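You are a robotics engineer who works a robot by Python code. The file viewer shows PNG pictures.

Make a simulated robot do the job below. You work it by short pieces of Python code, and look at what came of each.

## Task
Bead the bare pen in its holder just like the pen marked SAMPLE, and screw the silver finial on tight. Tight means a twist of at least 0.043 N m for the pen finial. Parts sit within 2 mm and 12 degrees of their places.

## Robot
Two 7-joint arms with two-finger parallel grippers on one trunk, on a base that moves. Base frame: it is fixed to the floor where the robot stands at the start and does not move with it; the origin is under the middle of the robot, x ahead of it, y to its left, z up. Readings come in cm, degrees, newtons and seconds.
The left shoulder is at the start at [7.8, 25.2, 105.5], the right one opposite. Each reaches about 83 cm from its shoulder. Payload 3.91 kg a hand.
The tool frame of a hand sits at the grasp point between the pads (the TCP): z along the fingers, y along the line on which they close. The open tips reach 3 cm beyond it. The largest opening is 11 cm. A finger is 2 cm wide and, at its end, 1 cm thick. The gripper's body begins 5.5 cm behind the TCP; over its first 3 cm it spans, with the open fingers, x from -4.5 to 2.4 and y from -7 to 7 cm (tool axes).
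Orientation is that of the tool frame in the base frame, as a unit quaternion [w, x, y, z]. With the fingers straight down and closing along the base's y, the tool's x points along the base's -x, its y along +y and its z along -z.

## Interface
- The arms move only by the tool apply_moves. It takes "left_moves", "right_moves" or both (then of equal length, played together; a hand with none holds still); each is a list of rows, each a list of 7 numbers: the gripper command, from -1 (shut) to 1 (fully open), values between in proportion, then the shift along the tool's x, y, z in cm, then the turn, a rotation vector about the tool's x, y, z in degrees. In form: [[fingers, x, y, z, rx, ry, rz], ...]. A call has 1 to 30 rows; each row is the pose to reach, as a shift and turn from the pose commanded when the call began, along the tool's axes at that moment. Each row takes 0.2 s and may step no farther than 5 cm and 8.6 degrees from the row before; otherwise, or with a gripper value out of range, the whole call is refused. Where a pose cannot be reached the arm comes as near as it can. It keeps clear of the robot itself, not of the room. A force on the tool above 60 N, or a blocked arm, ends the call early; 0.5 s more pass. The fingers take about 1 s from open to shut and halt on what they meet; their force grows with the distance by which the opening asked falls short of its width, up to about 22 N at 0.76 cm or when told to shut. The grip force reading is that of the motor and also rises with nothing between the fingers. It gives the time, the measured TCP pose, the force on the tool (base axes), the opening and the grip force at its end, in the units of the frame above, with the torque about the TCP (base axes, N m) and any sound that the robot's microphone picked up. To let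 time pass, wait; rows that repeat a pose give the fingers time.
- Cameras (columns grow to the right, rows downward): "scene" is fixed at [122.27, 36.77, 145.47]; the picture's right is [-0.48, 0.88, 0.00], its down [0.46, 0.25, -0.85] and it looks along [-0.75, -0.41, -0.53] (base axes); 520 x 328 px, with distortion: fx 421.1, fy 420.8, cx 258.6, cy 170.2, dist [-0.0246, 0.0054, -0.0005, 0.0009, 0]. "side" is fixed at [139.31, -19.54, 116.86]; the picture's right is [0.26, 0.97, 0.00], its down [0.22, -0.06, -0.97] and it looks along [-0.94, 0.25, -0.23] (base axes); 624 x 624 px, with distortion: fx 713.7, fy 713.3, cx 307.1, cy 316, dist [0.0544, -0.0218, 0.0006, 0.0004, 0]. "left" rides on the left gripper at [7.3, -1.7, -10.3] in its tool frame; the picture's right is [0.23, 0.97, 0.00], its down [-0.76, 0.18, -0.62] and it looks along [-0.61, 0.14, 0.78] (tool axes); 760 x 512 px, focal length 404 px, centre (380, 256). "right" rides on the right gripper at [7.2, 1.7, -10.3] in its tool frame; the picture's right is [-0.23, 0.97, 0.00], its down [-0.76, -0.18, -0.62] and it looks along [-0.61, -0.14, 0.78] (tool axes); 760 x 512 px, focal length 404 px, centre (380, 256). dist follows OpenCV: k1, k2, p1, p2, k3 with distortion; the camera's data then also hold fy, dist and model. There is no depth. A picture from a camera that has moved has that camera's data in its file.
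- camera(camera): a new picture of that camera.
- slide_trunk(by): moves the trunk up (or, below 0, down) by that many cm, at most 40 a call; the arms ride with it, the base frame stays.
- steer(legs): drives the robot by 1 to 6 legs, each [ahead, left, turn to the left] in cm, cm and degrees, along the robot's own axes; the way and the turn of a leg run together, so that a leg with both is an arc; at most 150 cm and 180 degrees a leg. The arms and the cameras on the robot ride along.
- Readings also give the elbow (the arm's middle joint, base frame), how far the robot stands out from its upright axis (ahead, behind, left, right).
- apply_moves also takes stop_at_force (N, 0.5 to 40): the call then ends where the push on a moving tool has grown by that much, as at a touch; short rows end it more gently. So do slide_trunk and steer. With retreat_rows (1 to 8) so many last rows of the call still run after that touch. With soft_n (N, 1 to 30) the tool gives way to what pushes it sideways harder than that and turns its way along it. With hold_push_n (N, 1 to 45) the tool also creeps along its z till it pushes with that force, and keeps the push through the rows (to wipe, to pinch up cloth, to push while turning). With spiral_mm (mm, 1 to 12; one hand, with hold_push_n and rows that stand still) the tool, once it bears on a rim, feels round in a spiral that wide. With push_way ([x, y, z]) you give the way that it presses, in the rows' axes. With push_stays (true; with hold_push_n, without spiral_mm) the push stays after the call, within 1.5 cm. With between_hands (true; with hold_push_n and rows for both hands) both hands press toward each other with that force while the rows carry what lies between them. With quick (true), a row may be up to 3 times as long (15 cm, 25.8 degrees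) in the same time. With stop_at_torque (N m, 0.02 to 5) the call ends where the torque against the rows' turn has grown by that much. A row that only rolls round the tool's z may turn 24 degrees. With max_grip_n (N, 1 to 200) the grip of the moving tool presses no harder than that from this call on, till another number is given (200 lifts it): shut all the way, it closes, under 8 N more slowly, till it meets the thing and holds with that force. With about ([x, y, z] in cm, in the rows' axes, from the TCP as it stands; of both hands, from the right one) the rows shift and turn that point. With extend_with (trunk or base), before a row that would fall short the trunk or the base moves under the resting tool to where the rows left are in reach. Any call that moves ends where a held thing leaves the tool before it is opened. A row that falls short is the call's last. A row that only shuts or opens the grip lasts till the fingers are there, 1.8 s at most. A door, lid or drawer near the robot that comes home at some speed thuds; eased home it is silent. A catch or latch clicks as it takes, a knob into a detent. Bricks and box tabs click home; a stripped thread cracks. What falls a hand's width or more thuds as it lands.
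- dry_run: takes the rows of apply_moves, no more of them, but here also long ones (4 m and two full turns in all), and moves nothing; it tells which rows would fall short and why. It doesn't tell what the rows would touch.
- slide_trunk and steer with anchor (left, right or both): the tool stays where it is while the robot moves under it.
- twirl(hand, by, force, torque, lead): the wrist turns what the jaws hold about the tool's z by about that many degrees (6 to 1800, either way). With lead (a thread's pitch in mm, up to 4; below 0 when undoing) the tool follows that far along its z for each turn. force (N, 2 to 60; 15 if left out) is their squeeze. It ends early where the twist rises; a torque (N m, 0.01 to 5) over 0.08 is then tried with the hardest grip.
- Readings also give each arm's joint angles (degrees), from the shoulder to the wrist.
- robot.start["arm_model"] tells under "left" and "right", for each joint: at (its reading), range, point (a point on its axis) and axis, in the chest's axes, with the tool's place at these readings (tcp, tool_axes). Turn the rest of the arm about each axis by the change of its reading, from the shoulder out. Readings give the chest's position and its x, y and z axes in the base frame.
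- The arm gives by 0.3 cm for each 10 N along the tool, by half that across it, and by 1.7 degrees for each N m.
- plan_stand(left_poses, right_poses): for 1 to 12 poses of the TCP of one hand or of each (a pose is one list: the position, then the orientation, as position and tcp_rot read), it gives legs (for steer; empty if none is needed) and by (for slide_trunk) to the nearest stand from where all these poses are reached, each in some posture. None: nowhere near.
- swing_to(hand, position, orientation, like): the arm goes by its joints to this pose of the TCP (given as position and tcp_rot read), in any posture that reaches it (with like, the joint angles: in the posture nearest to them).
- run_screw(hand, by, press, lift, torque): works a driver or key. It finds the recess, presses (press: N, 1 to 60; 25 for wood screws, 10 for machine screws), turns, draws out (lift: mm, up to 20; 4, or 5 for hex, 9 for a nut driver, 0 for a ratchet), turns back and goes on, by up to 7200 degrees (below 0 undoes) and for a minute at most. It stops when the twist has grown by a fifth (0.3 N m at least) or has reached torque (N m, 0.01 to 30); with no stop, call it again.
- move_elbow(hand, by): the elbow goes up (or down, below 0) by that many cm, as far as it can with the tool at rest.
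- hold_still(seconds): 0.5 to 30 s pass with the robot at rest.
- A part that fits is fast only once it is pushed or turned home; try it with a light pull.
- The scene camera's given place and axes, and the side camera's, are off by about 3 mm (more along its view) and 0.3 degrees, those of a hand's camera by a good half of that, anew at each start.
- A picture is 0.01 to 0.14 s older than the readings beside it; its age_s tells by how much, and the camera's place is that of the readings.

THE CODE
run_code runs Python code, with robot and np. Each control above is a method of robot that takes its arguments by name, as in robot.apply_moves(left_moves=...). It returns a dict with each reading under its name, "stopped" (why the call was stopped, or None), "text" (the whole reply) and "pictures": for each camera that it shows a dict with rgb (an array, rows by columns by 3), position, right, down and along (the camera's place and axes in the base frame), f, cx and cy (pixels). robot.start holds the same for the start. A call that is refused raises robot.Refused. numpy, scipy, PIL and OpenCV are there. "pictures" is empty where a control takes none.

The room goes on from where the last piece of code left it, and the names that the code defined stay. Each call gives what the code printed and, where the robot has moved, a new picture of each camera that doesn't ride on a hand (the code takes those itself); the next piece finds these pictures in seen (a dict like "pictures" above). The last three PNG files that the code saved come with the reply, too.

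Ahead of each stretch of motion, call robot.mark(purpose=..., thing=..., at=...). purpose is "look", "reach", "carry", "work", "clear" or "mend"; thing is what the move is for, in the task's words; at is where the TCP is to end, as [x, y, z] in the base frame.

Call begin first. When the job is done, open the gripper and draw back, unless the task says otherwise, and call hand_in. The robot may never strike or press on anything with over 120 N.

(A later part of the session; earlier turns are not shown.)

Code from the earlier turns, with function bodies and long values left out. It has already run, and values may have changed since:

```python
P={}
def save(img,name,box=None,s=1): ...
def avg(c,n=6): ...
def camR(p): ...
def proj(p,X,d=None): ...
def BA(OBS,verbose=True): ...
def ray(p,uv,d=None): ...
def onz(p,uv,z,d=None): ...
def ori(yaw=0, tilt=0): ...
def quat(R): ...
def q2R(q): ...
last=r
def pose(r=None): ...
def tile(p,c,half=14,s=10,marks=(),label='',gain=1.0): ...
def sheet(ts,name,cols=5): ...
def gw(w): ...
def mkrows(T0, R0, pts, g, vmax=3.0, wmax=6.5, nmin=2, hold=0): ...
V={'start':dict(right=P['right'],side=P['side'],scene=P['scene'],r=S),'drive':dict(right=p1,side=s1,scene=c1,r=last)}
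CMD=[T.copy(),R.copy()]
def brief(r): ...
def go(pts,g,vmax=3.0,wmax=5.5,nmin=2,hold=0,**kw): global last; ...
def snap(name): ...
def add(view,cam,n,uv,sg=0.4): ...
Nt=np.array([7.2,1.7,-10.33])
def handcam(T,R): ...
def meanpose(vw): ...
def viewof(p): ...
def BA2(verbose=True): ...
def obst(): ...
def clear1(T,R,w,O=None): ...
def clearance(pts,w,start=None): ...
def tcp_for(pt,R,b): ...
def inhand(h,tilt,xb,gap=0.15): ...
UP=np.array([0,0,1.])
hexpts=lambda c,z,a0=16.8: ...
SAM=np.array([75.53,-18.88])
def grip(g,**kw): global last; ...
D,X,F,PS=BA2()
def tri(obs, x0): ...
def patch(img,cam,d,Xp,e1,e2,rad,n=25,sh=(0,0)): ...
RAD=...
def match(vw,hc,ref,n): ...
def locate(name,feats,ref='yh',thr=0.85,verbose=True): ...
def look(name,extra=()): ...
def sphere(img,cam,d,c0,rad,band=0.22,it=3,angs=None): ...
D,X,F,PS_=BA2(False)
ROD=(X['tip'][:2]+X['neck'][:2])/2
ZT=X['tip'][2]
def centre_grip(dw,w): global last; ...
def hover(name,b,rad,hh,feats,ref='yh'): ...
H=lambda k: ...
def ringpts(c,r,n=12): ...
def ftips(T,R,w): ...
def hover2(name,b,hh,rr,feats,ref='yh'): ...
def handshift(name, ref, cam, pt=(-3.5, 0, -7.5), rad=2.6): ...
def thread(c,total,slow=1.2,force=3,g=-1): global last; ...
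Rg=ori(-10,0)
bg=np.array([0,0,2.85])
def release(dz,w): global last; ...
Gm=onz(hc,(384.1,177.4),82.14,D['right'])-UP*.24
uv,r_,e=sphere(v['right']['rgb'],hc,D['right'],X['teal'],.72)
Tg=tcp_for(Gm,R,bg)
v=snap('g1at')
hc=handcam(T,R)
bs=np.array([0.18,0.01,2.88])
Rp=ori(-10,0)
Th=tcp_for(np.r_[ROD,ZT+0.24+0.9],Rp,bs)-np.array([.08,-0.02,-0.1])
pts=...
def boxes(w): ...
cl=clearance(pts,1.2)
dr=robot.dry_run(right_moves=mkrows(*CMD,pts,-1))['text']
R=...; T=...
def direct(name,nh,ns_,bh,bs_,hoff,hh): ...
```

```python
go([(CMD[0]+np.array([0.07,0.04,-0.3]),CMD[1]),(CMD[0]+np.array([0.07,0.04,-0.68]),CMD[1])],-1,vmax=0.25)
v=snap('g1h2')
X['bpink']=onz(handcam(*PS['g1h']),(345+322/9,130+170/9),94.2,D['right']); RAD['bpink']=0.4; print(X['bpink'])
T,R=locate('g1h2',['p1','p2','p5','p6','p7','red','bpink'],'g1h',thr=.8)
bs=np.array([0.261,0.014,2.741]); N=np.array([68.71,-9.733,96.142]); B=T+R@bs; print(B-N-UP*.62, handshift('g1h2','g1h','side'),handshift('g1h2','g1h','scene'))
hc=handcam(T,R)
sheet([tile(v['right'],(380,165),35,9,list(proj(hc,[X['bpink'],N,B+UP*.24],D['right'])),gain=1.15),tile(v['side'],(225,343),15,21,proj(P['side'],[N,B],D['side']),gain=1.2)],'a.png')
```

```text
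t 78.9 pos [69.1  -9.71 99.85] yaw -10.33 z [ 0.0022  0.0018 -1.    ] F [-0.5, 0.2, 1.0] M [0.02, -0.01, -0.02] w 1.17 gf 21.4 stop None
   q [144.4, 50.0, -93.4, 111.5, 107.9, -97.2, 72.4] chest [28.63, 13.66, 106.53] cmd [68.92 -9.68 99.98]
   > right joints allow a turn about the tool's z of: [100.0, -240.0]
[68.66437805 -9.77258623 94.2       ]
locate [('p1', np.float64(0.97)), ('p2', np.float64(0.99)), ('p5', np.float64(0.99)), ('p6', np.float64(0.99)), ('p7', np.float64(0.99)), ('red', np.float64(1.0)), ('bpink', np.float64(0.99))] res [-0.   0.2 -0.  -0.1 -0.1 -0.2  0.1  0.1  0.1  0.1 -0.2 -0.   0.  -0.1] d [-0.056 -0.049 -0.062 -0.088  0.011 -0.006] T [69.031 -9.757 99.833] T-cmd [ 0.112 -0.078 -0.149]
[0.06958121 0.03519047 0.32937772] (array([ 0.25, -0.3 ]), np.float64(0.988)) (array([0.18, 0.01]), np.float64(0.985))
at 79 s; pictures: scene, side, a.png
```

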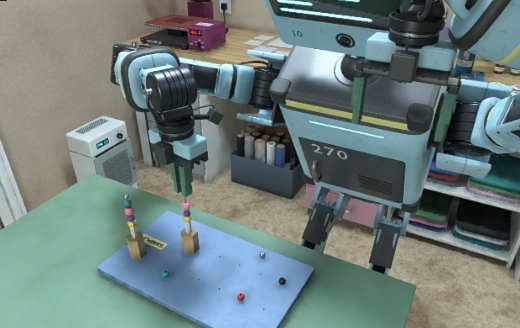

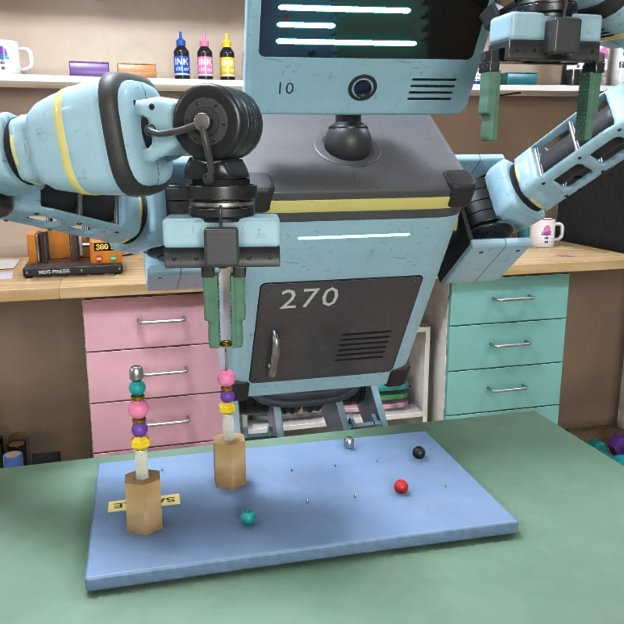

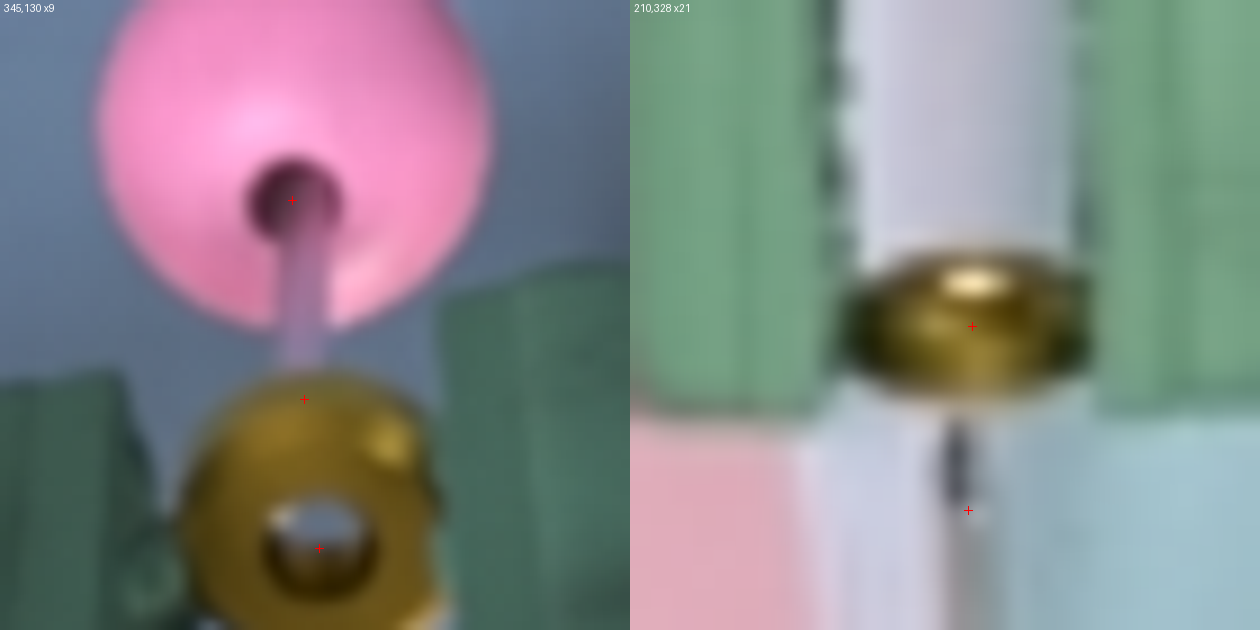

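```python
thread([-0.06,-0.03],2.5,slow=0.9)
v=snap('g1seat'); sheet([tile(v['side'],(190,400),80,4),tile(v['right'],(380,190),64,5,gain=1.3)],'a.png')
stack_top=94.7
Tl=np.array([77.84,-9.32,82.3]); bg=np.array([0.1,0,2.6])
for yaw in(-20,-30,-35,-40,-50): print(yaw,clear1(tcp_for(Tl,ori(yaw),bg),ori(yaw),2.5))
Rg=ori(-40,0); Tg=tcp_for(Tl,Rg,bg)
pts=[(CMD[0]+np.array([0,0,2.2]),CMD[1]),(CMD[0]+np.array([1.2,0,3.9]),ori(-13)),(np.array([75.5,-9.4,100.]),ori(-30)),(Tg+np.array([-0.1,0,8]),Rg),(Tg+UP*4,Rg),(Tg+UP*1.5,Rg)]
cl=clearance(pts,2.5); print(cl)
dr=robot.dry_run(right_moves=mkrows(*CMD,pts+[(Tg,Rg)],gw(3)))['text']; print(dr)
Tk,Rk=meanpose(V['g1at']); a,b=boxes(2)['cam']
cs=[Tk+Rk@np.array([x,y,z]) for x in(6,b[0]) for y in(a[1],b[1]) for z in(a[2],b[2])]
sheet([tile(V['g1at']['scene'],(180,220),45,10,proj(P['scene'],cs+[Tk+Rk@Nt],D['scene']),gain=1.4)],'b.png')
```

```text
t 82.1 pos [68.83 -9.75 97.22] yaw -10.33 z [ 0.0022  0.0018 -1.    ] F [0.3, -0.2, 0.0] M [0.0, 0.02, -0.01] w 1.17 gf 22.2 stop None
   q [142.5, 50.9, -95.4, 113.7, 105.5, -94.3, 72.9] chest [28.77, 13.66, 106.71] cmd [68.86 -9.71 97.48]
   > right joints allow a turn about the tool's z of: [100.0, -240.0]
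-20 {'f+': 7.07, 'f-': 5.51, 'F+': 6.99, 'F-': 5.11, 'body': 3.27, 'box': 7.22, 'wrist': 3.98, 'cam': 1.61}
-30 {'f+': 7.33, 'f-': 5.39, 'F+': 7.26, 'F-': 4.99, 'body': 2.92, 'box': 6.76, 'wrist': 3.46, 'cam': 3.0}
-35 {'f+': 7.47, 'f-': 5.21, 'F+': 7.4, 'F-': 4.97, 'body': 2.79, 'box': 6.49, 'wrist': 3.26, 'cam': 3.66}
-40 {'f+': 7.6, 'f-': 5.06, 'F+': 7.54, 'F-': 4.78, 'body': 2.77, 'box': 6.15, 'wrist': 3.16, 'cam': 4.27}
-50 {'f+': 7.84, 'f-': 4.81, 'F+': 7.8, 'F-': 4.46, 'body': 2.6, 'box': 5.38, 'wrist': 3.23, 'cam': 5.35}
{'f+': (0.49, 0), 'f-': (0.48, 0), 'F+': (1.65, 0), 'F-': (1.64, 0), 'body': (2.76, 21), 'box': (6.11, 20), 'wrist': (3.68, 29), 'cam': (4.34, 29)}
every row is in reach
at 82 s; pictures: scene, side, a.png, b.png
```

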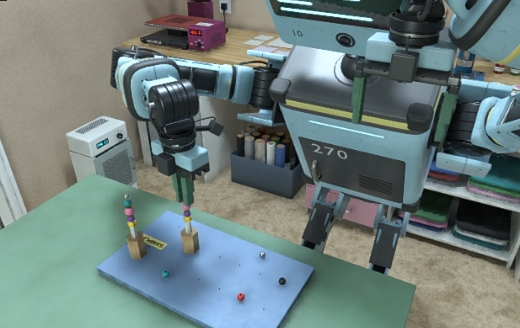

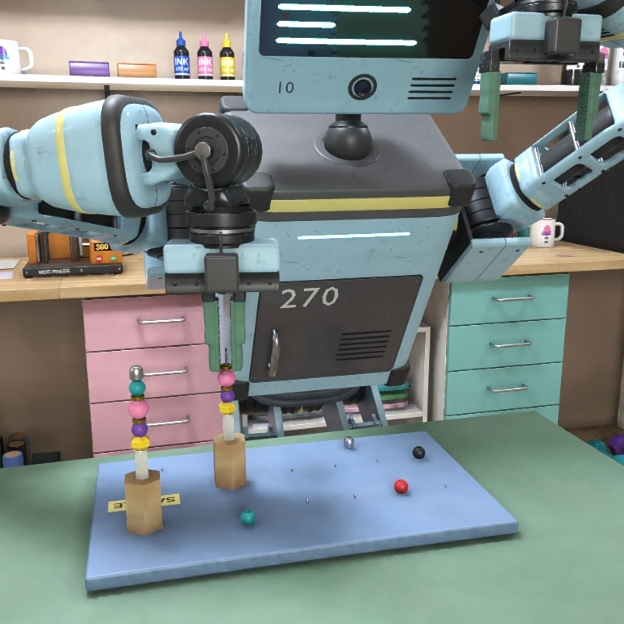

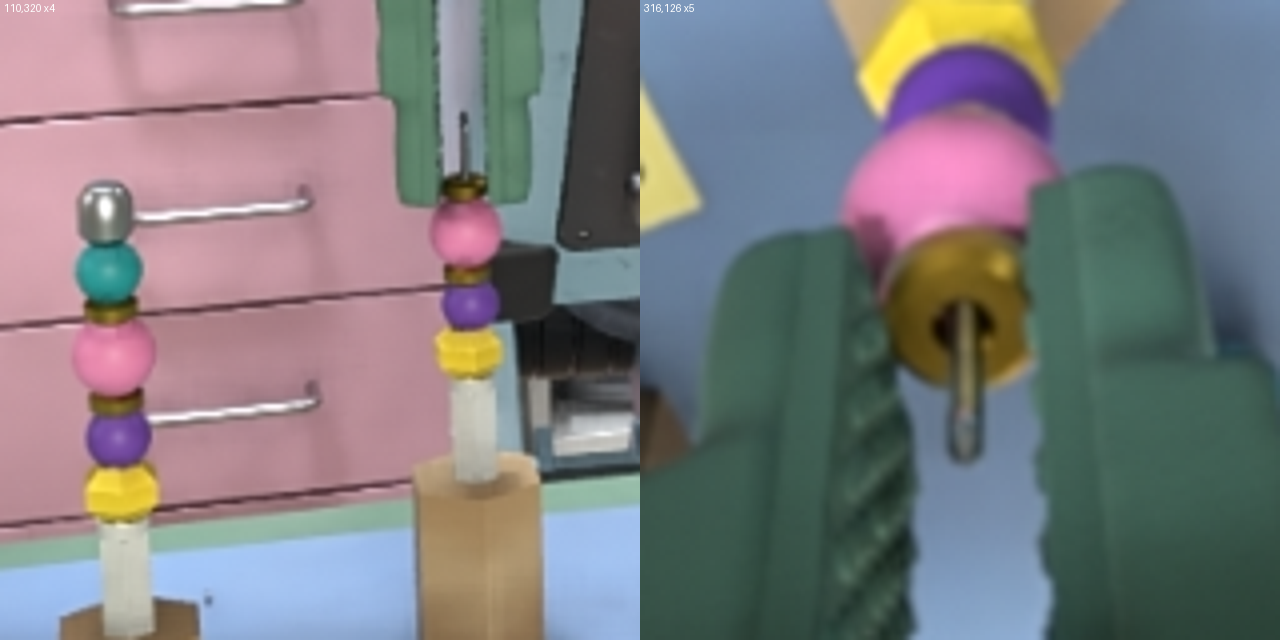

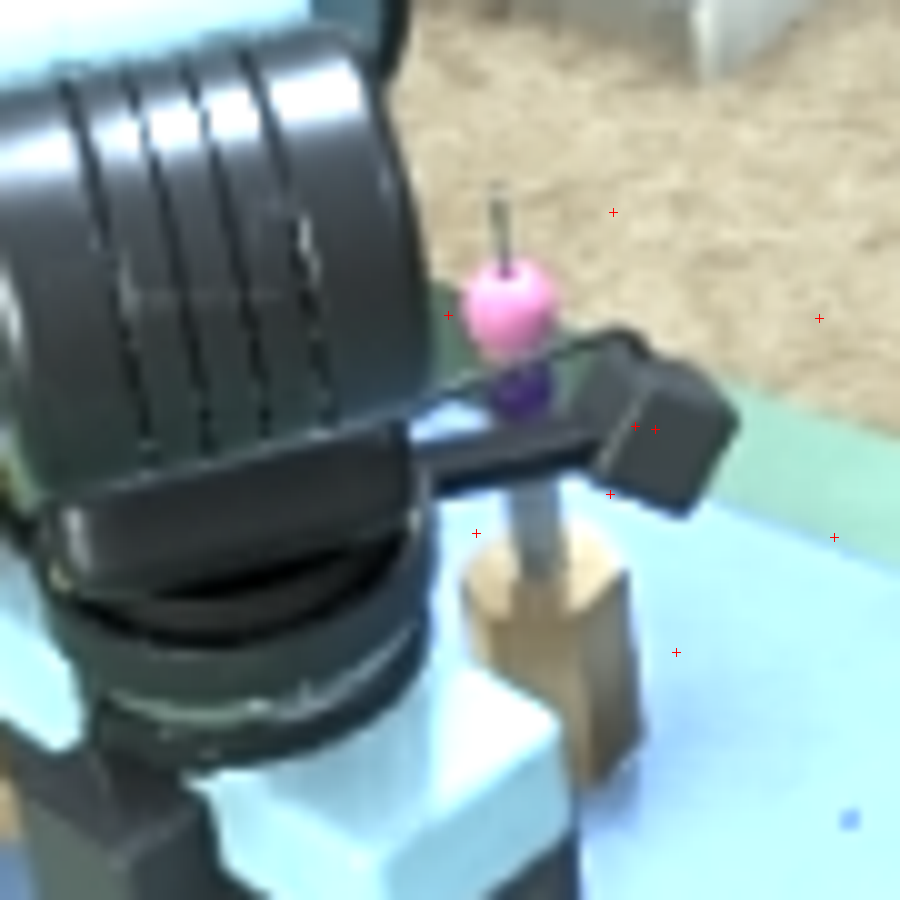

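```python
Rg=ori(-25,0); Tg=tcp_for(Tl,Rg,bg)
pts=[(CMD[0]+np.array([0,0,2.2]),CMD[1]),(CMD[0]+np.array([1.2,0,3.9]),ori(-12)),(np.array([75.5,-9.4,100.]),ori(-20)),(Tg+np.array([-0.1,0,8]),Rg),(Tg+UP*4,Rg),(Tg+UP*1.6,Rg)]
print(clearance(pts,2.5))
robot.mark(purpose='clear',thing='second gold spacer bead',at=pts[1][0].round(2).tolist())
grip(gw(2.5))
robot.mark(purpose='reach',thing='teal bead',at=Tg.round(2).tolist())
go(pts,gw(2.5),vmax=1.6,wmax=4.5); print(last['right_elbow'])
v=snap('tpre'); T,R=meanpose(v); hc=handcam(T,R); print(T,T-CMD[0])
uv,r_,e=sphere(v['right']['rgb'],hc,D['right'],Tl,.72); Km=onz(hc,uv,82.3,D['right']); print(uv,r_,R.T@(Km-T))
sheet([tile(v['right'],uv,32,10,[uv,proj(hc,Km+UP*.63,D['right'])]+list(e[::3]),gain=1.3),tile(v['side'],(248,505),32,10,proj(P['side'],ftips(T,R,2.5)+[Km],D['side']))],'a.png')
W=T+UP*19; E=np.array(last['right_elbow']); u=(E-W)/np.linalg.norm(E-W)
for p in(np.r_[SAM,97.55],np.r_[ROD,96.55]):
    d=p-(W-UP*1.6); print('along',d@u,'perp',d-(d@u)*u)
```

```text
{'f+': (0.49, 0), 'f-': (0.48, 0), 'F+': (1.64, 0), 'F-': (1.63, 0), 'body': (3.11, 21), 'box': (6.96, 20), 'wrist': (4.2, 29), 'cam': (2.47, 29)}
t 82.7 pos [68.83 -9.75 97.21] yaw -10.33 z [ 0.0022  0.0018 -1.    ] F [-0.3, -0.4, 1.1] M [-0.03, 0.0, 0.01] w 2.55 gf 0.1 stop None
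   q [142.5, 50.9, -95.4, 113.7, 105.5, -94.3, 72.9] chest [28.77, 13.66, 106.71] cmd [68.86 -9.71 97.48]
   > right joints allow a turn about the tool's z of: [100.0, -240.0]
t 87.4 pos [77.94 -9.43 86.43] yaw -24.96 z [-2.e-03  4.e-04 -1.e+00] F [-0.5, 0.4, -0.6] M [0.0, 0.02, -0.01] w 2.55 gf 0.0 stop None
   q [130.3, 41.8, -101.3, 94.7, 95.3, -83.4, 76.9] chest [28.76, 13.65, 106.76] cmd [77.93 -9.36 86.5 ]
   > right joints allow a turn about the tool's z of: [90.0, -250.0]
[56.75, -31.51, 108.48]
[77.96773678 -9.40905812 86.4277633 ] [ 0.037106   -0.04679629 -0.0722367 ]
[382.30249802 172.95747449] 0.7265085594780377 [0.13355072 0.06425358 4.12813322]
along 7.856022550738525 perp [ 2.97611974 -3.8317293  -7.05656322]
along 5.835602976908521 perp [-5.1921024   3.89962857 -7.85627069]
at 87 s; pictures: scene, side, a.png
```

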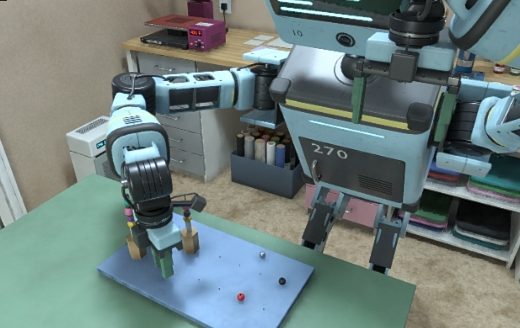

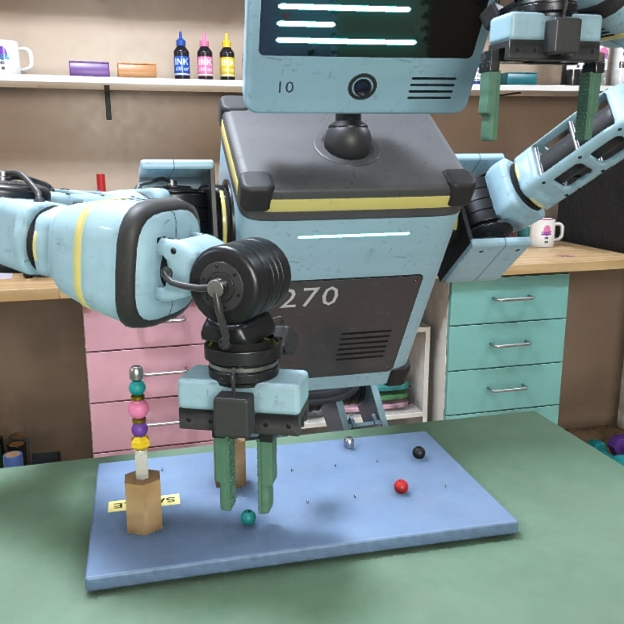

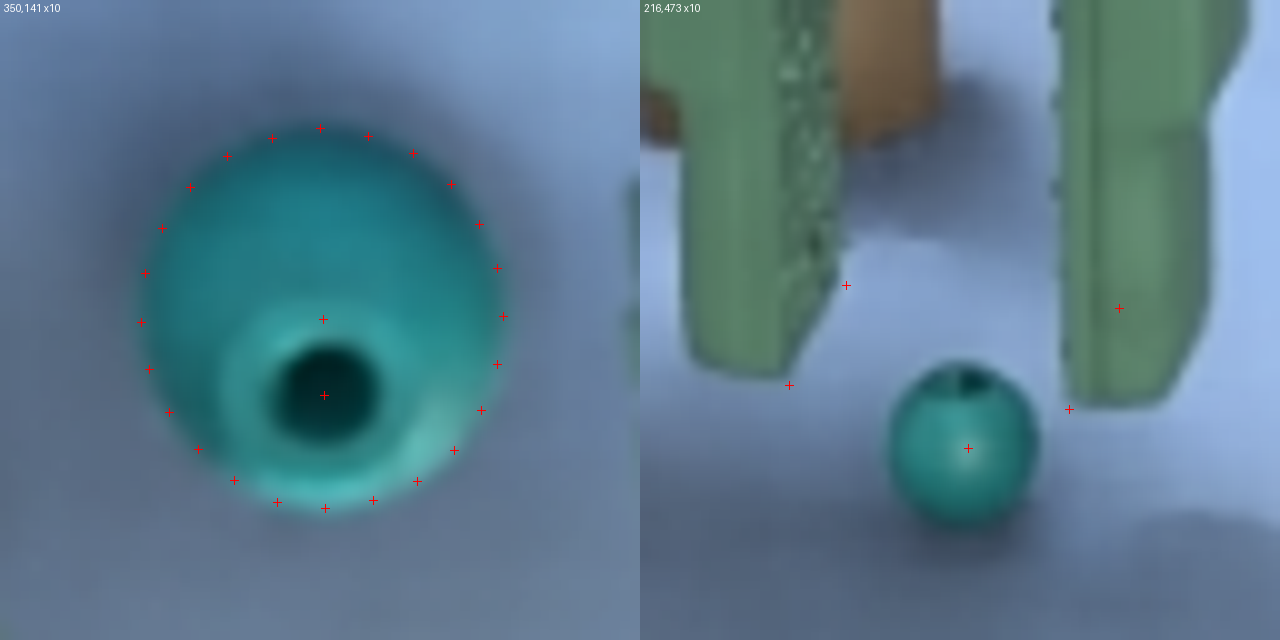

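```python
dl=R[:,1]*0.06-UP*1.5
go([(CMD[0]+dl+UP*.7,Rg),(CMD[0]+dl,Rg)],gw(2.5),vmax=0.5,stop_at_force=2.5)
v=snap('tat'); T,R=meanpose(v); hc=handcam(T,R)
uv,r_,e=sphere(v['right']['rgb'],hc,D['right'],Km,.72); Km=onz(hc,uv,82.3,D['right']); bt=R.T@(Km-T); print(uv,r_,bt)
if abs(bt[1])<0.25 and not last['stopped']:
    if abs(bt[1]-.01)>0.06: centre_grip(R[:,1]*(bt[1]-.01),2.1)
    else: grip(-1)
    v=snap('tgrip'); sheet([tile(v['right'],uv,32,10,[uv,proj(hc,Km+UP*.63,D['right'])],gain=1.3)],'b.png')
    bt[1]=0.01
    Rp=ori(-10,0); Th=tcp_for(np.r_[N[:2],ZT+0.63+0.6],Rp,bt)-np.array([.06,-0.08,-0.15])
    pts=[(CMD[0]+np.array([0,0,3.5]),Rg),(np.array([76.2,-9.3,96.5]),ori(-20)),(Th+np.array([1.8,0.1,2.2]),ori(-11)),(Th+UP*1.4,Rp),(Th+UP*.6,Rp),(Th,Rp)]
    cl=clearance(pts,1.4); print(cl)
    if 1.2<last['right_gripper_width']<1.6 and cl['cam'][0]>1.5:
        robot.mark(purpose='carry',thing='teal bead',at=tcp_for(np.r_[ROD,95.4],Rp,bt).round(2).tolist())
        go(pts,-1,vmax=1.6,wmax=4.5)
        T,R,B,B2=hover('th',bt,.72,.63,['p1','p2','p5','p6','p7','red'],'g1h')
```

```text
t 88.7 pos [77.94 -9.4  84.87] yaw -24.96 z [-2.e-03  4.e-04 -1.e+00] F [-0.8, -0.3, -0.7] M [-0.01, 0.01, -0.04] w 2.55 gf 0.0 stop None
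   q [128.8, 41.7, -101.7, 94.8, 94.1, -82.1, 77.2] chest [28.76, 13.66, 106.76] cmd [77.96 -9.31 85.  ]
   > right joints allow a turn about the tool's z of: [90.0, -250.0]
[381.10795571 192.7134204 ] 0.7225451980837976 [1.01357532e-01 1.58256338e-03 2.64775807e+00]
t 89.3 pos [77.93 -9.4  84.87] yaw -25.54 z [-2.e-03  4.e-04 -1.e+00] F [-0.5, -0.6, -0.5] M [0.01, -0.01, -0.01] w 1.34 gf 21.8 stop None
   q [128.8, 41.7, -101.6, 94.8, 94.1, -82.1, 77.7] chest [28.76, 13.66, 106.76] cmd [77.96 -9.31 85.  ]
   > right joints allow a turn about the tool's z of: [90.0, -250.0]
{'f+': (1.27, 29), 'f-': (1.25, 29), 'F+': (3.96, 29), 'F-': (3.96, 29), 'body': (3.11, 9), 'box': (6.95, 10), 'wrist': (3.78, 0), 'cam': (2.38, 0)}
t 93.7 pos [ 68.66  -9.62 100.5 ] yaw -10.33 z [-0.0016  0.0042 -1.    ] F [-0.1, 0.6, -0.6] M [0.03, 0.01, 0.02] w 1.34 gf 21.7 stop None
   q [144.7, 50.1, -92.7, 111.6, 108.6, -97.8, 72.8] chest [28.77, 13.65, 106.68] cmd [ 68.75  -9.68 100.57]
   > right joints allow a turn about the tool's z of: [100.0, -250.0]
locate [('p1', np.float64(0.92)), ('p2', np.float64(0.97)), ('p6', np.float64(0.99)), ('p7', np.float64(0.99)), ('red', np.float64(1.0))] res [ 0.4  0.  -0.2 -0.2  0.1  0.1 -0.1  0.  -0.1  0.1] d [ 0.065 -0.026 -0.095 -0.045 -0.056 -0.049] T [ 68.738  -9.705 100.444] T-cmd [-0.01  -0.025 -0.125]
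r 0.713438874722148 0.7143056918339318 uv [381.33488101 193.28212252] by grasp [-0.117  0.031  0.625] by tri [-0.138  0.037  0.709] [-0.2  0.   0.7  0.1] b [0.123 0.013 2.564]
at 94 s; pictures: scene, side, b.png, a.png
```

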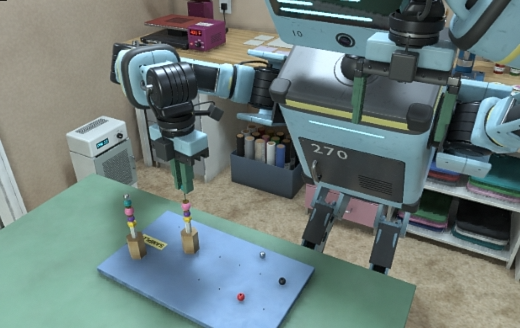

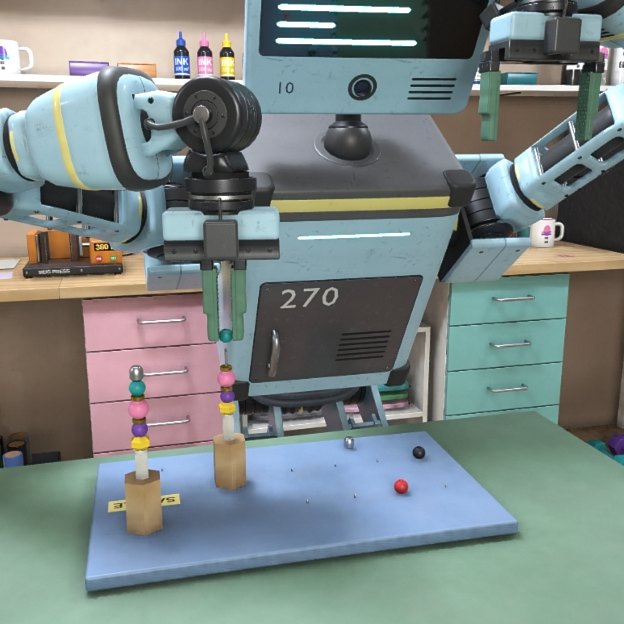

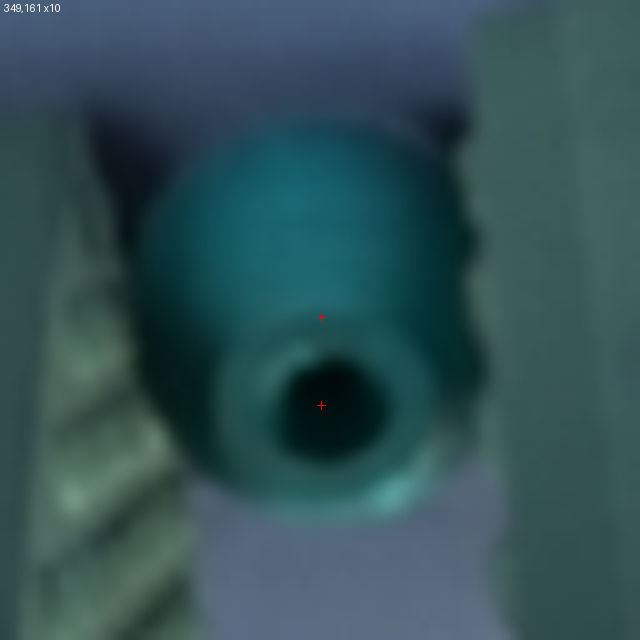

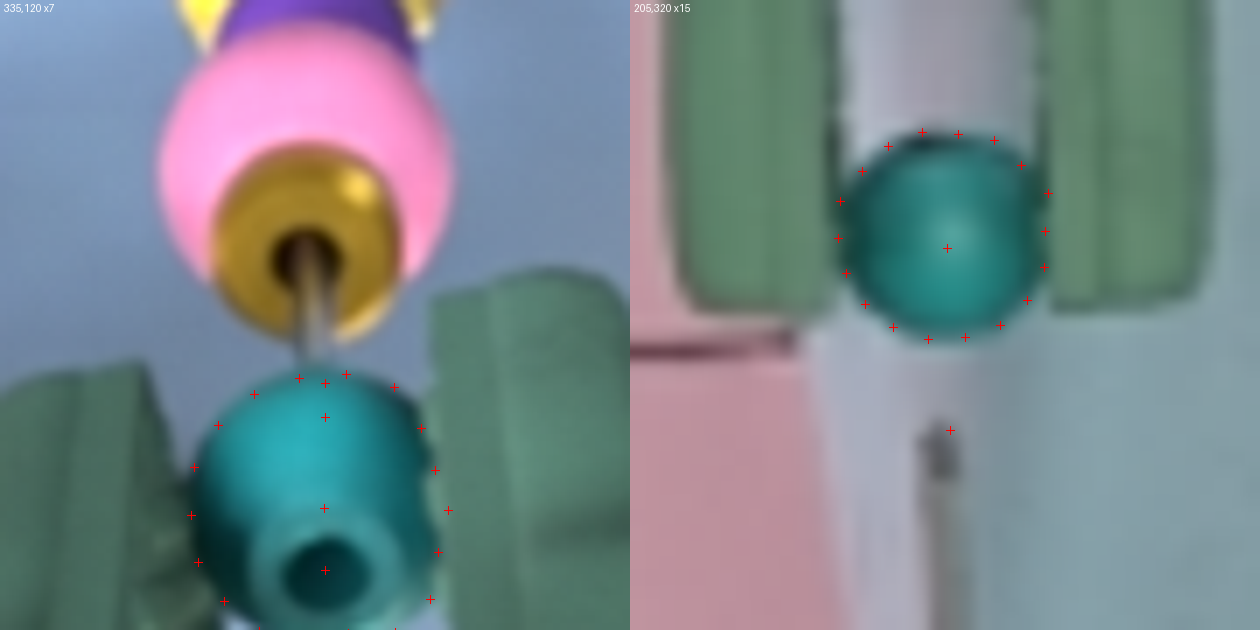

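```python
bt=np.array([0.123,0.013,2.564])
X['bgold']=onz(handcam(*PS['th']),(335+307/7,120+260/7),94.7,D['right']); RAD['bgold']=0.45; print(X['bgold'])
go([(CMD[0]+np.array([0.04,-0.07,-0.2]),CMD[1]),(CMD[0]+np.array([0.04,-0.07,-0.45]),CMD[1])],-1,vmax=0.2)
v=snap('th2')
T,R=locate('th2',['p1','p2','p5','p6','p7','red','bgold'],'th',thr=.8)
N=np.array([68.71,-9.755,96.142]); B=T+R@bt; print(B-N-UP*(.38+.63), handshift('th2','th','side'),handshift('th2','th','scene'))
hc=handcam(T,R)
sheet([tile(v['right'],(380,175),35,9,list(proj(hc,[X['bgold'],N,N-UP*1.44,B+UP*.63],D['right'])),gain=1.15),tile(v['side'],(225,343),15,21,proj(P['side'],[N,B],D['side']),gain=1.2)],'a.png')
```

```text
[68.62911941 -9.75329889 94.7       ]
t 94.8 pos [68.89 -9.84 99.93] yaw -10.33 z [-0.0016  0.0042 -1.    ] F [0.1, 0.1, -0.6] M [0.01, 0.02, -0.01] w 1.34 gf 21.9 stop None
   q [145.4, 50.2, -94.4, 111.6, 108.5, -96.7, 72.2] chest [28.67, 13.76, 106.6] cmd [ 68.79  -9.75 100.12]
   > right joints allow a turn about the tool's z of: [100.0, -240.0]
locate [('p1', np.float64(0.92)), ('p2', np.float64(0.97)), ('p6', np.float64(0.99)), ('p7', np.float64(0.99)), ('red', np.float64(1.0)), ('bgold', np.float64(0.98))] res [-0.1  0.2  0.3  0.1 -0.   0.  -0.1  0.1 -0.  -0.1 -0.  -0.4] d [ 0.007 -0.01  -0.053 -0.074 -0.129 -0.043] T [68.916 -9.762 99.979] T-cmd [ 0.127 -0.011 -0.141]
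[0.08681942 0.03332387 0.26271655] (array([-0.22,  0.49]), np.float64(0.984)) (array([0.35, 0.42]), np.float64(0.935))
at 95 s; pictures: scene, side, a.png
```

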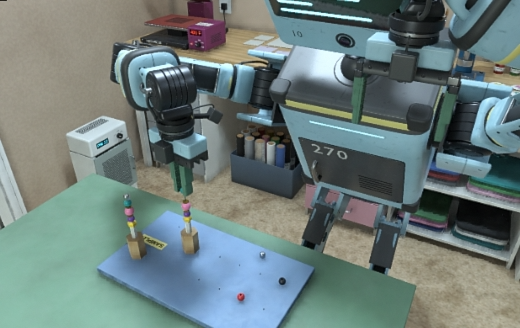

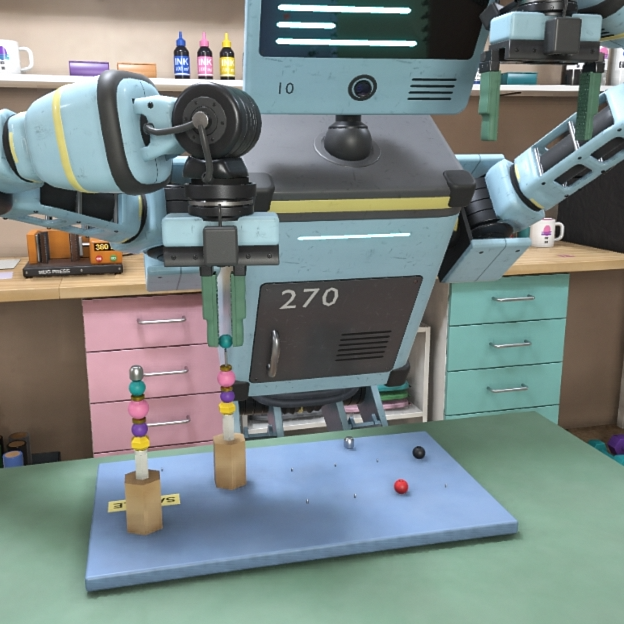

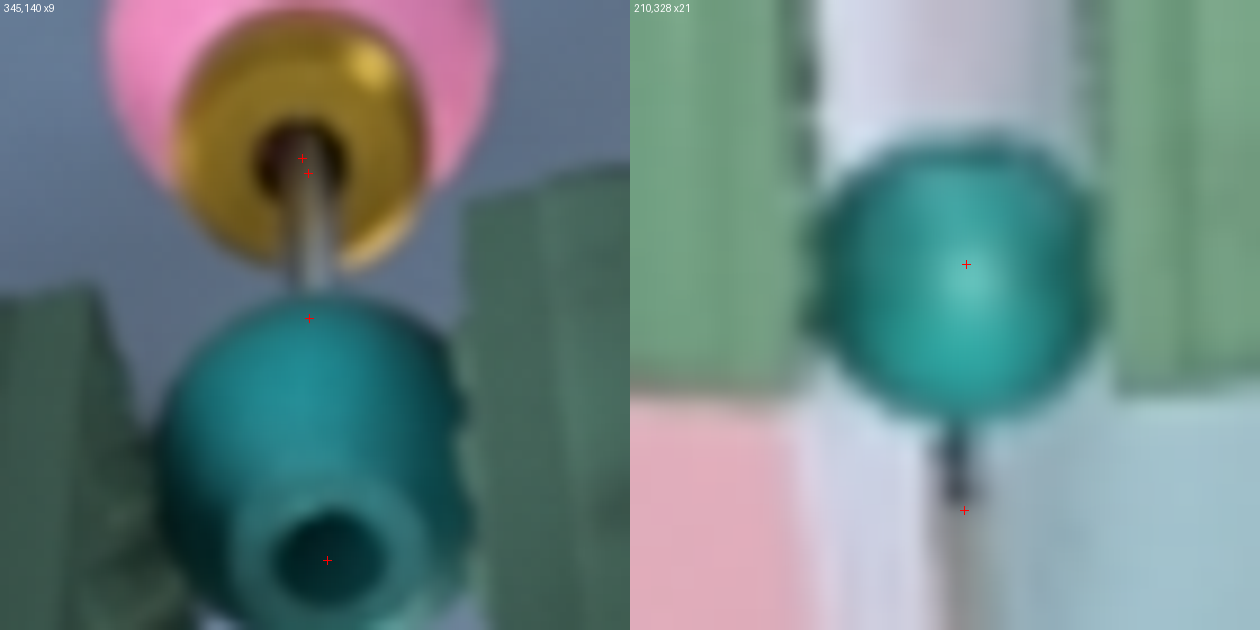

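```python
def thread(c,total,slow=1.2,force=3,g=-1,z0=(0.02,0.06,0.14),step=0.14):
    global last
    zs=list(z0)
    while zs[-1]<total-1e-6:
        rem=total-zs[-1]; prev=zs[-1]-zs[-2]
        st=step if zs[-1]<slow else min(0.48,prev*1.4,max(0.1,rem*0.45))
        zs.append(min(total,zs[-1]+st))
    rows=[[g]+[float(x) for x in CMD[1].T@(np.r_[c,0]*min(1,(i+1)*.7)-UP*z)]+[0,0,0] for i,z in enumerate(zs)]
    last=robot.apply_moves(right_moves=rows,stop_at_force=force)
    if last['stopped']: CMD[0]=pose(last)[0]
    else: CMD[0]=CMD[0]+np.r_[c,-total]
    brief(last)
thread([-0.10,-0.02],1.93,slow=0.8)
v=snap('tseat'); sheet([tile(v['side'],(190,400),80,4),tile(v['right'],(380,190),64,5,gain=1.3)],'a.png')
```

```text
t 97.9 pos [68.71 -9.67 98.02] yaw -10.33 z [-0.0018  0.0022 -1.    ] F [-0.8, 1.0, 1.1] M [0.02, 0.0, 0.01] w 1.34 gf 21.9 stop None
   q [143.3, 50.8, -95.0, 113.5, 106.5, -94.9, 73.0] chest [28.66, 13.76, 106.6] cmd [68.69 -9.77 98.19]
   > right joints allow a turn about the tool's z of: [100.0, -240.0]
at 98 s; pictures: scene, side, a.png
```

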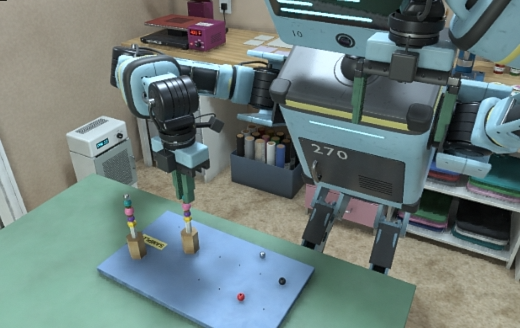

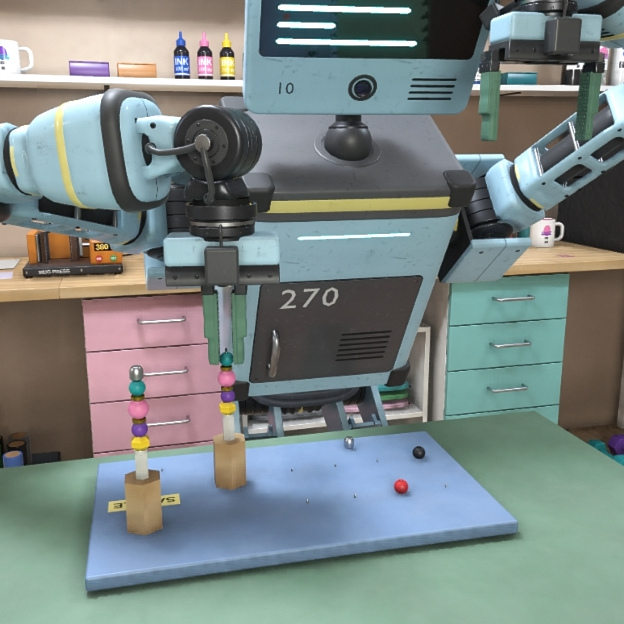

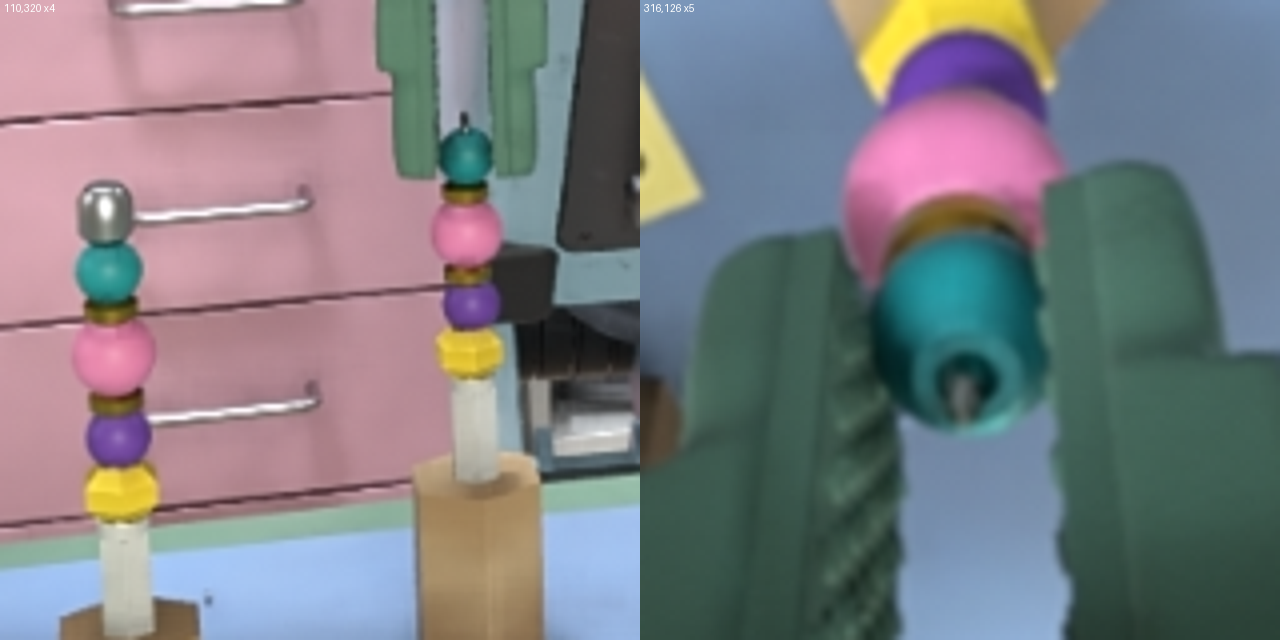

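```python
stack_top=96.1
Fn=np.array([63.6,5.33,82.3]); bg=np.array([0,0,2.55]); Rg=ori(-12,0); Tg=tcp_for(Fn,Rg,bg)
pts=[(CMD[0]+np.array([0,0,1.8]),CMD[1]),(CMD[0]+np.array([-0.8,0.9,3.0]),CMD[1]),(np.array([64.6,2.6,98.5]),Rg),(Tg+np.array([0,-0.1,7]),Rg),(Tg+UP*4-[.05,0,0],Rg),(Tg+UP*1.3-[.05,0,0],Rg)]
cl=clearance(pts,2.4); print(cl)
dr=robot.dry_run(right_moves=mkrows(*CMD,pts+[(Tg,Rg)],gw(3)))['text']; print(dr)
if 'every row' in dr:
    robot.mark(purpose='clear',thing='teal bead',at=pts[1][0].round(2).tolist())
    grip(gw(2.4))
    robot.mark(purpose='reach',thing='silver finial',at=Tg.round(2).tolist())
    go(pts,gw(2.4),vmax=1.6,wmax=4.5); print(last['right_elbow'])
    v=snap('fpre'); T,R=meanpose(v); hc=handcam(T,R); print(T,T-CMD[0])
    sheet([tile(v['right'],proj(hc,Fn,D['right']),32,10,proj(hc,[Fn,Fn+UP*.7],D['right']),gain=1.3),tile(v['side'],(349,435),32,10,proj(P['side'],ftips(T,R,2.4)+[Fn],D['side'])),tile(v['side'],(185,400),64,5)],'a.png')
```

```text
{'f+': (0.16, 0), 'f-': (0.33, 0), 'F+': (2.22, 0), 'F-': (2.3, 0), 'body': (7.68, 0), 'box': (8.0, 0), 'wrist': (10.09, 29), 'cam': (11.23, 0)}
every row is in reach
t 98.5 pos [68.7  -9.66 98.01] yaw -10.33 z [-0.0018  0.0022 -1.    ] F [-0.3, -0.4, 0.1] M [0.02, 0.0, -0.02] w 2.42 gf 0.2 stop None
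   q [143.3, 50.8, -95.0, 113.5, 106.5, -94.9, 73.0] chest [28.66, 13.76, 106.6] cmd [68.69 -9.77 98.19]
   > right joints allow a turn about the tool's z of: [100.0, -240.0]
t 103.9 pos [63.77  5.37 85.99] yaw -12.52 z [ 0.  0. -1.] F [0.2, 0.3, 0.3] M [0.02, -0.02, 0.02] w 2.42 gf 0.0 stop None
   q [133.7, 28.0, -102.8, 119.6, 94.8, -78.7, 102.2] chest [28.66, 13.76, 106.6] cmd [63.55  5.33 86.15]
   > right joints allow a turn about the tool's z of: [70.0, -270.0]
[60.61, -24.7, 110.9]
[63.73708181  5.47796276 86.01027473] [ 0.18708181  0.14796276 -0.13972527]
at 104 s; pictures: scene, side, a.png
```

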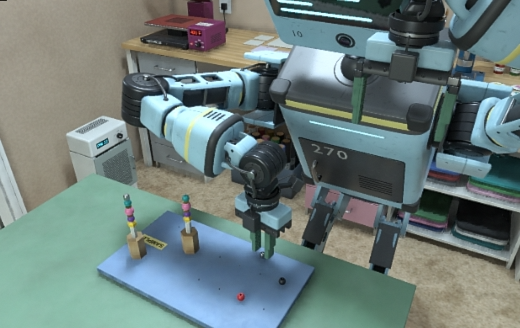

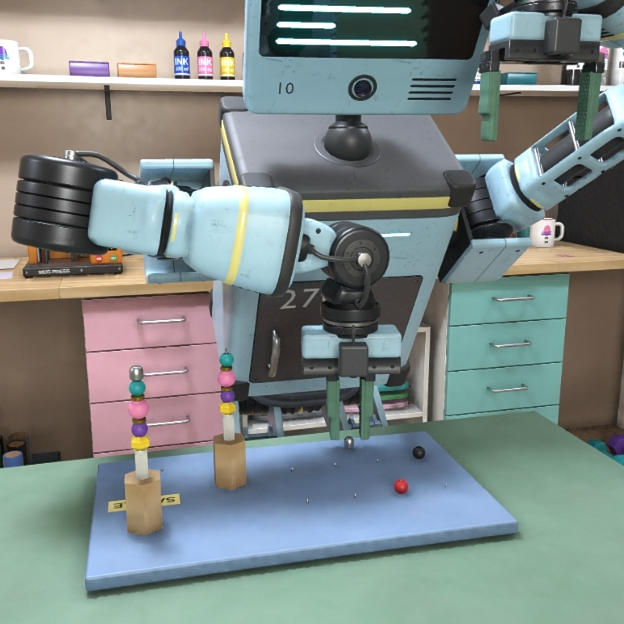

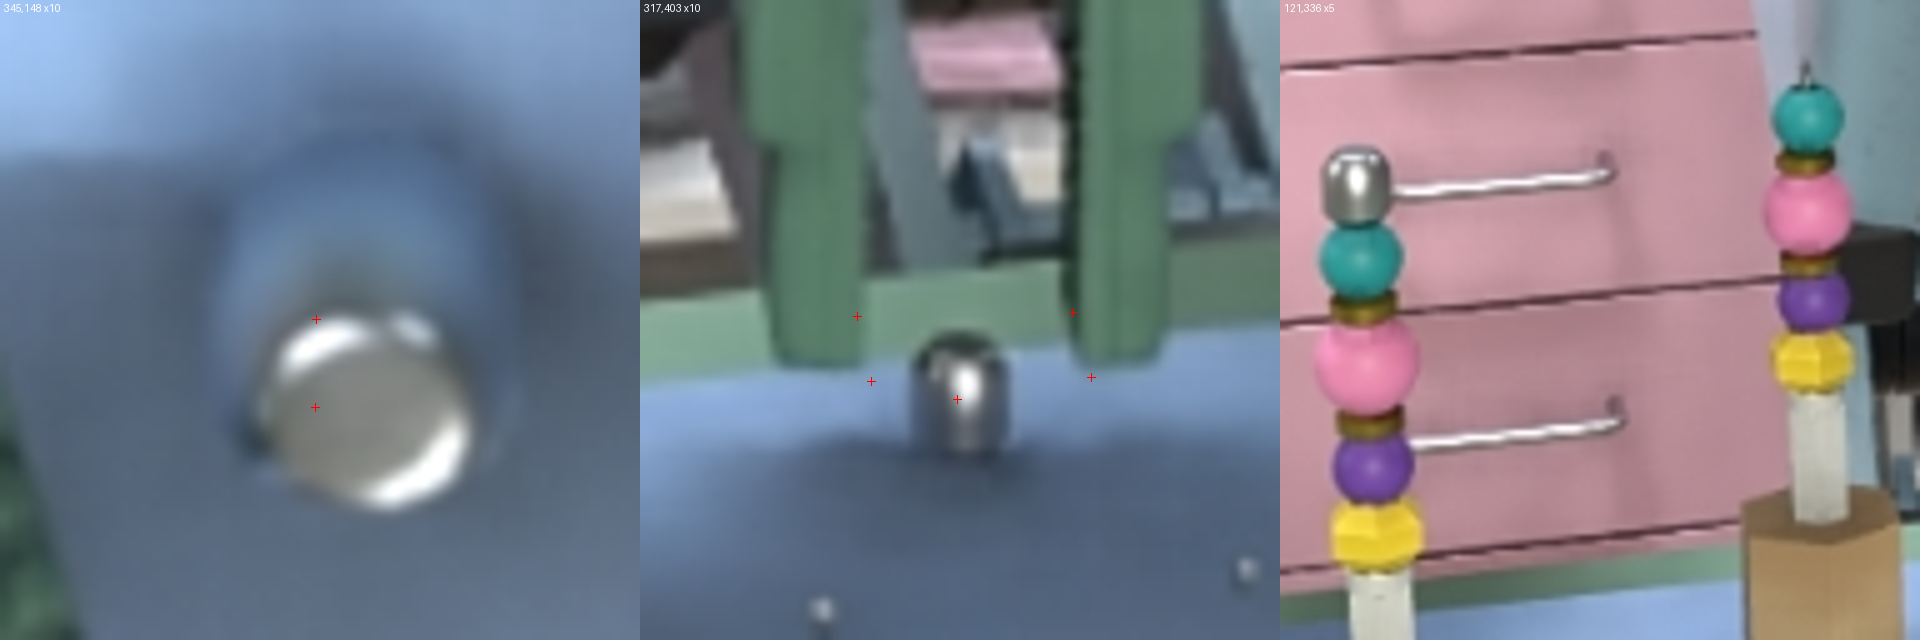

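```python
Fm,rs=tri([(hc,D['right'],UP*.7,(381.6,189.0),.3),(P['side'],D['side'],0,(349.1+1.2,442.5+1.25),.4)],Fn); print(Fm,rs,R.T@(Fm-T))
dl=tcp_for(Fm,R,bg)-T; print(dl)
go([(CMD[0]+dl+UP*.7,Rg),(CMD[0]+dl,Rg)],gw(2.4),vmax=0.45,stop_at_force=2.5)
v=snap('fat'); T,R=meanpose(v); hc=handcam(T,R); print(T,T-CMD[0])
B=T+R@bg
sheet([tile(v['right'],proj(hc,B,D['right']),32,10,proj(hc,[B+UP*.7]+ringpts(B+UP*.7,.38),D['right']),gain=1.3),tile(v['side'],(349,435),32,10,proj(P['side'],ftips(T,R,2.4)+[B],D['side']))],'a.png')
```

```text
[63.72643055  5.48080574 82.22864178] [ 0.014328   -0.00161643 -0.06016409 -0.00392579] [1.07145451e-02 2.35714103e-03 3.78163311e+00]
[-0.01018142  0.00403551 -1.23163328]
t 105.1 pos [63.69  5.38 84.73] yaw -12.52 z [-2.e-04 -2.e-03 -1.e+00] F [-0.5, -0.1, -0.2] M [0.0, 0.02, -0.04] w 2.42 gf 0.2 stop None
   q [132.5, 27.8, -103.6, 119.4, 93.2, -78.0, 102.5] chest [28.66, 13.76, 106.6] cmd [63.54  5.33 84.92]
   > right joints allow a turn about the tool's z of: [70.0, -270.0]
[63.71921654  5.42041277 84.84078173] [ 0.17939796  0.08637726 -0.07758499]
at 105 s; pictures: scene, side, a.png
```

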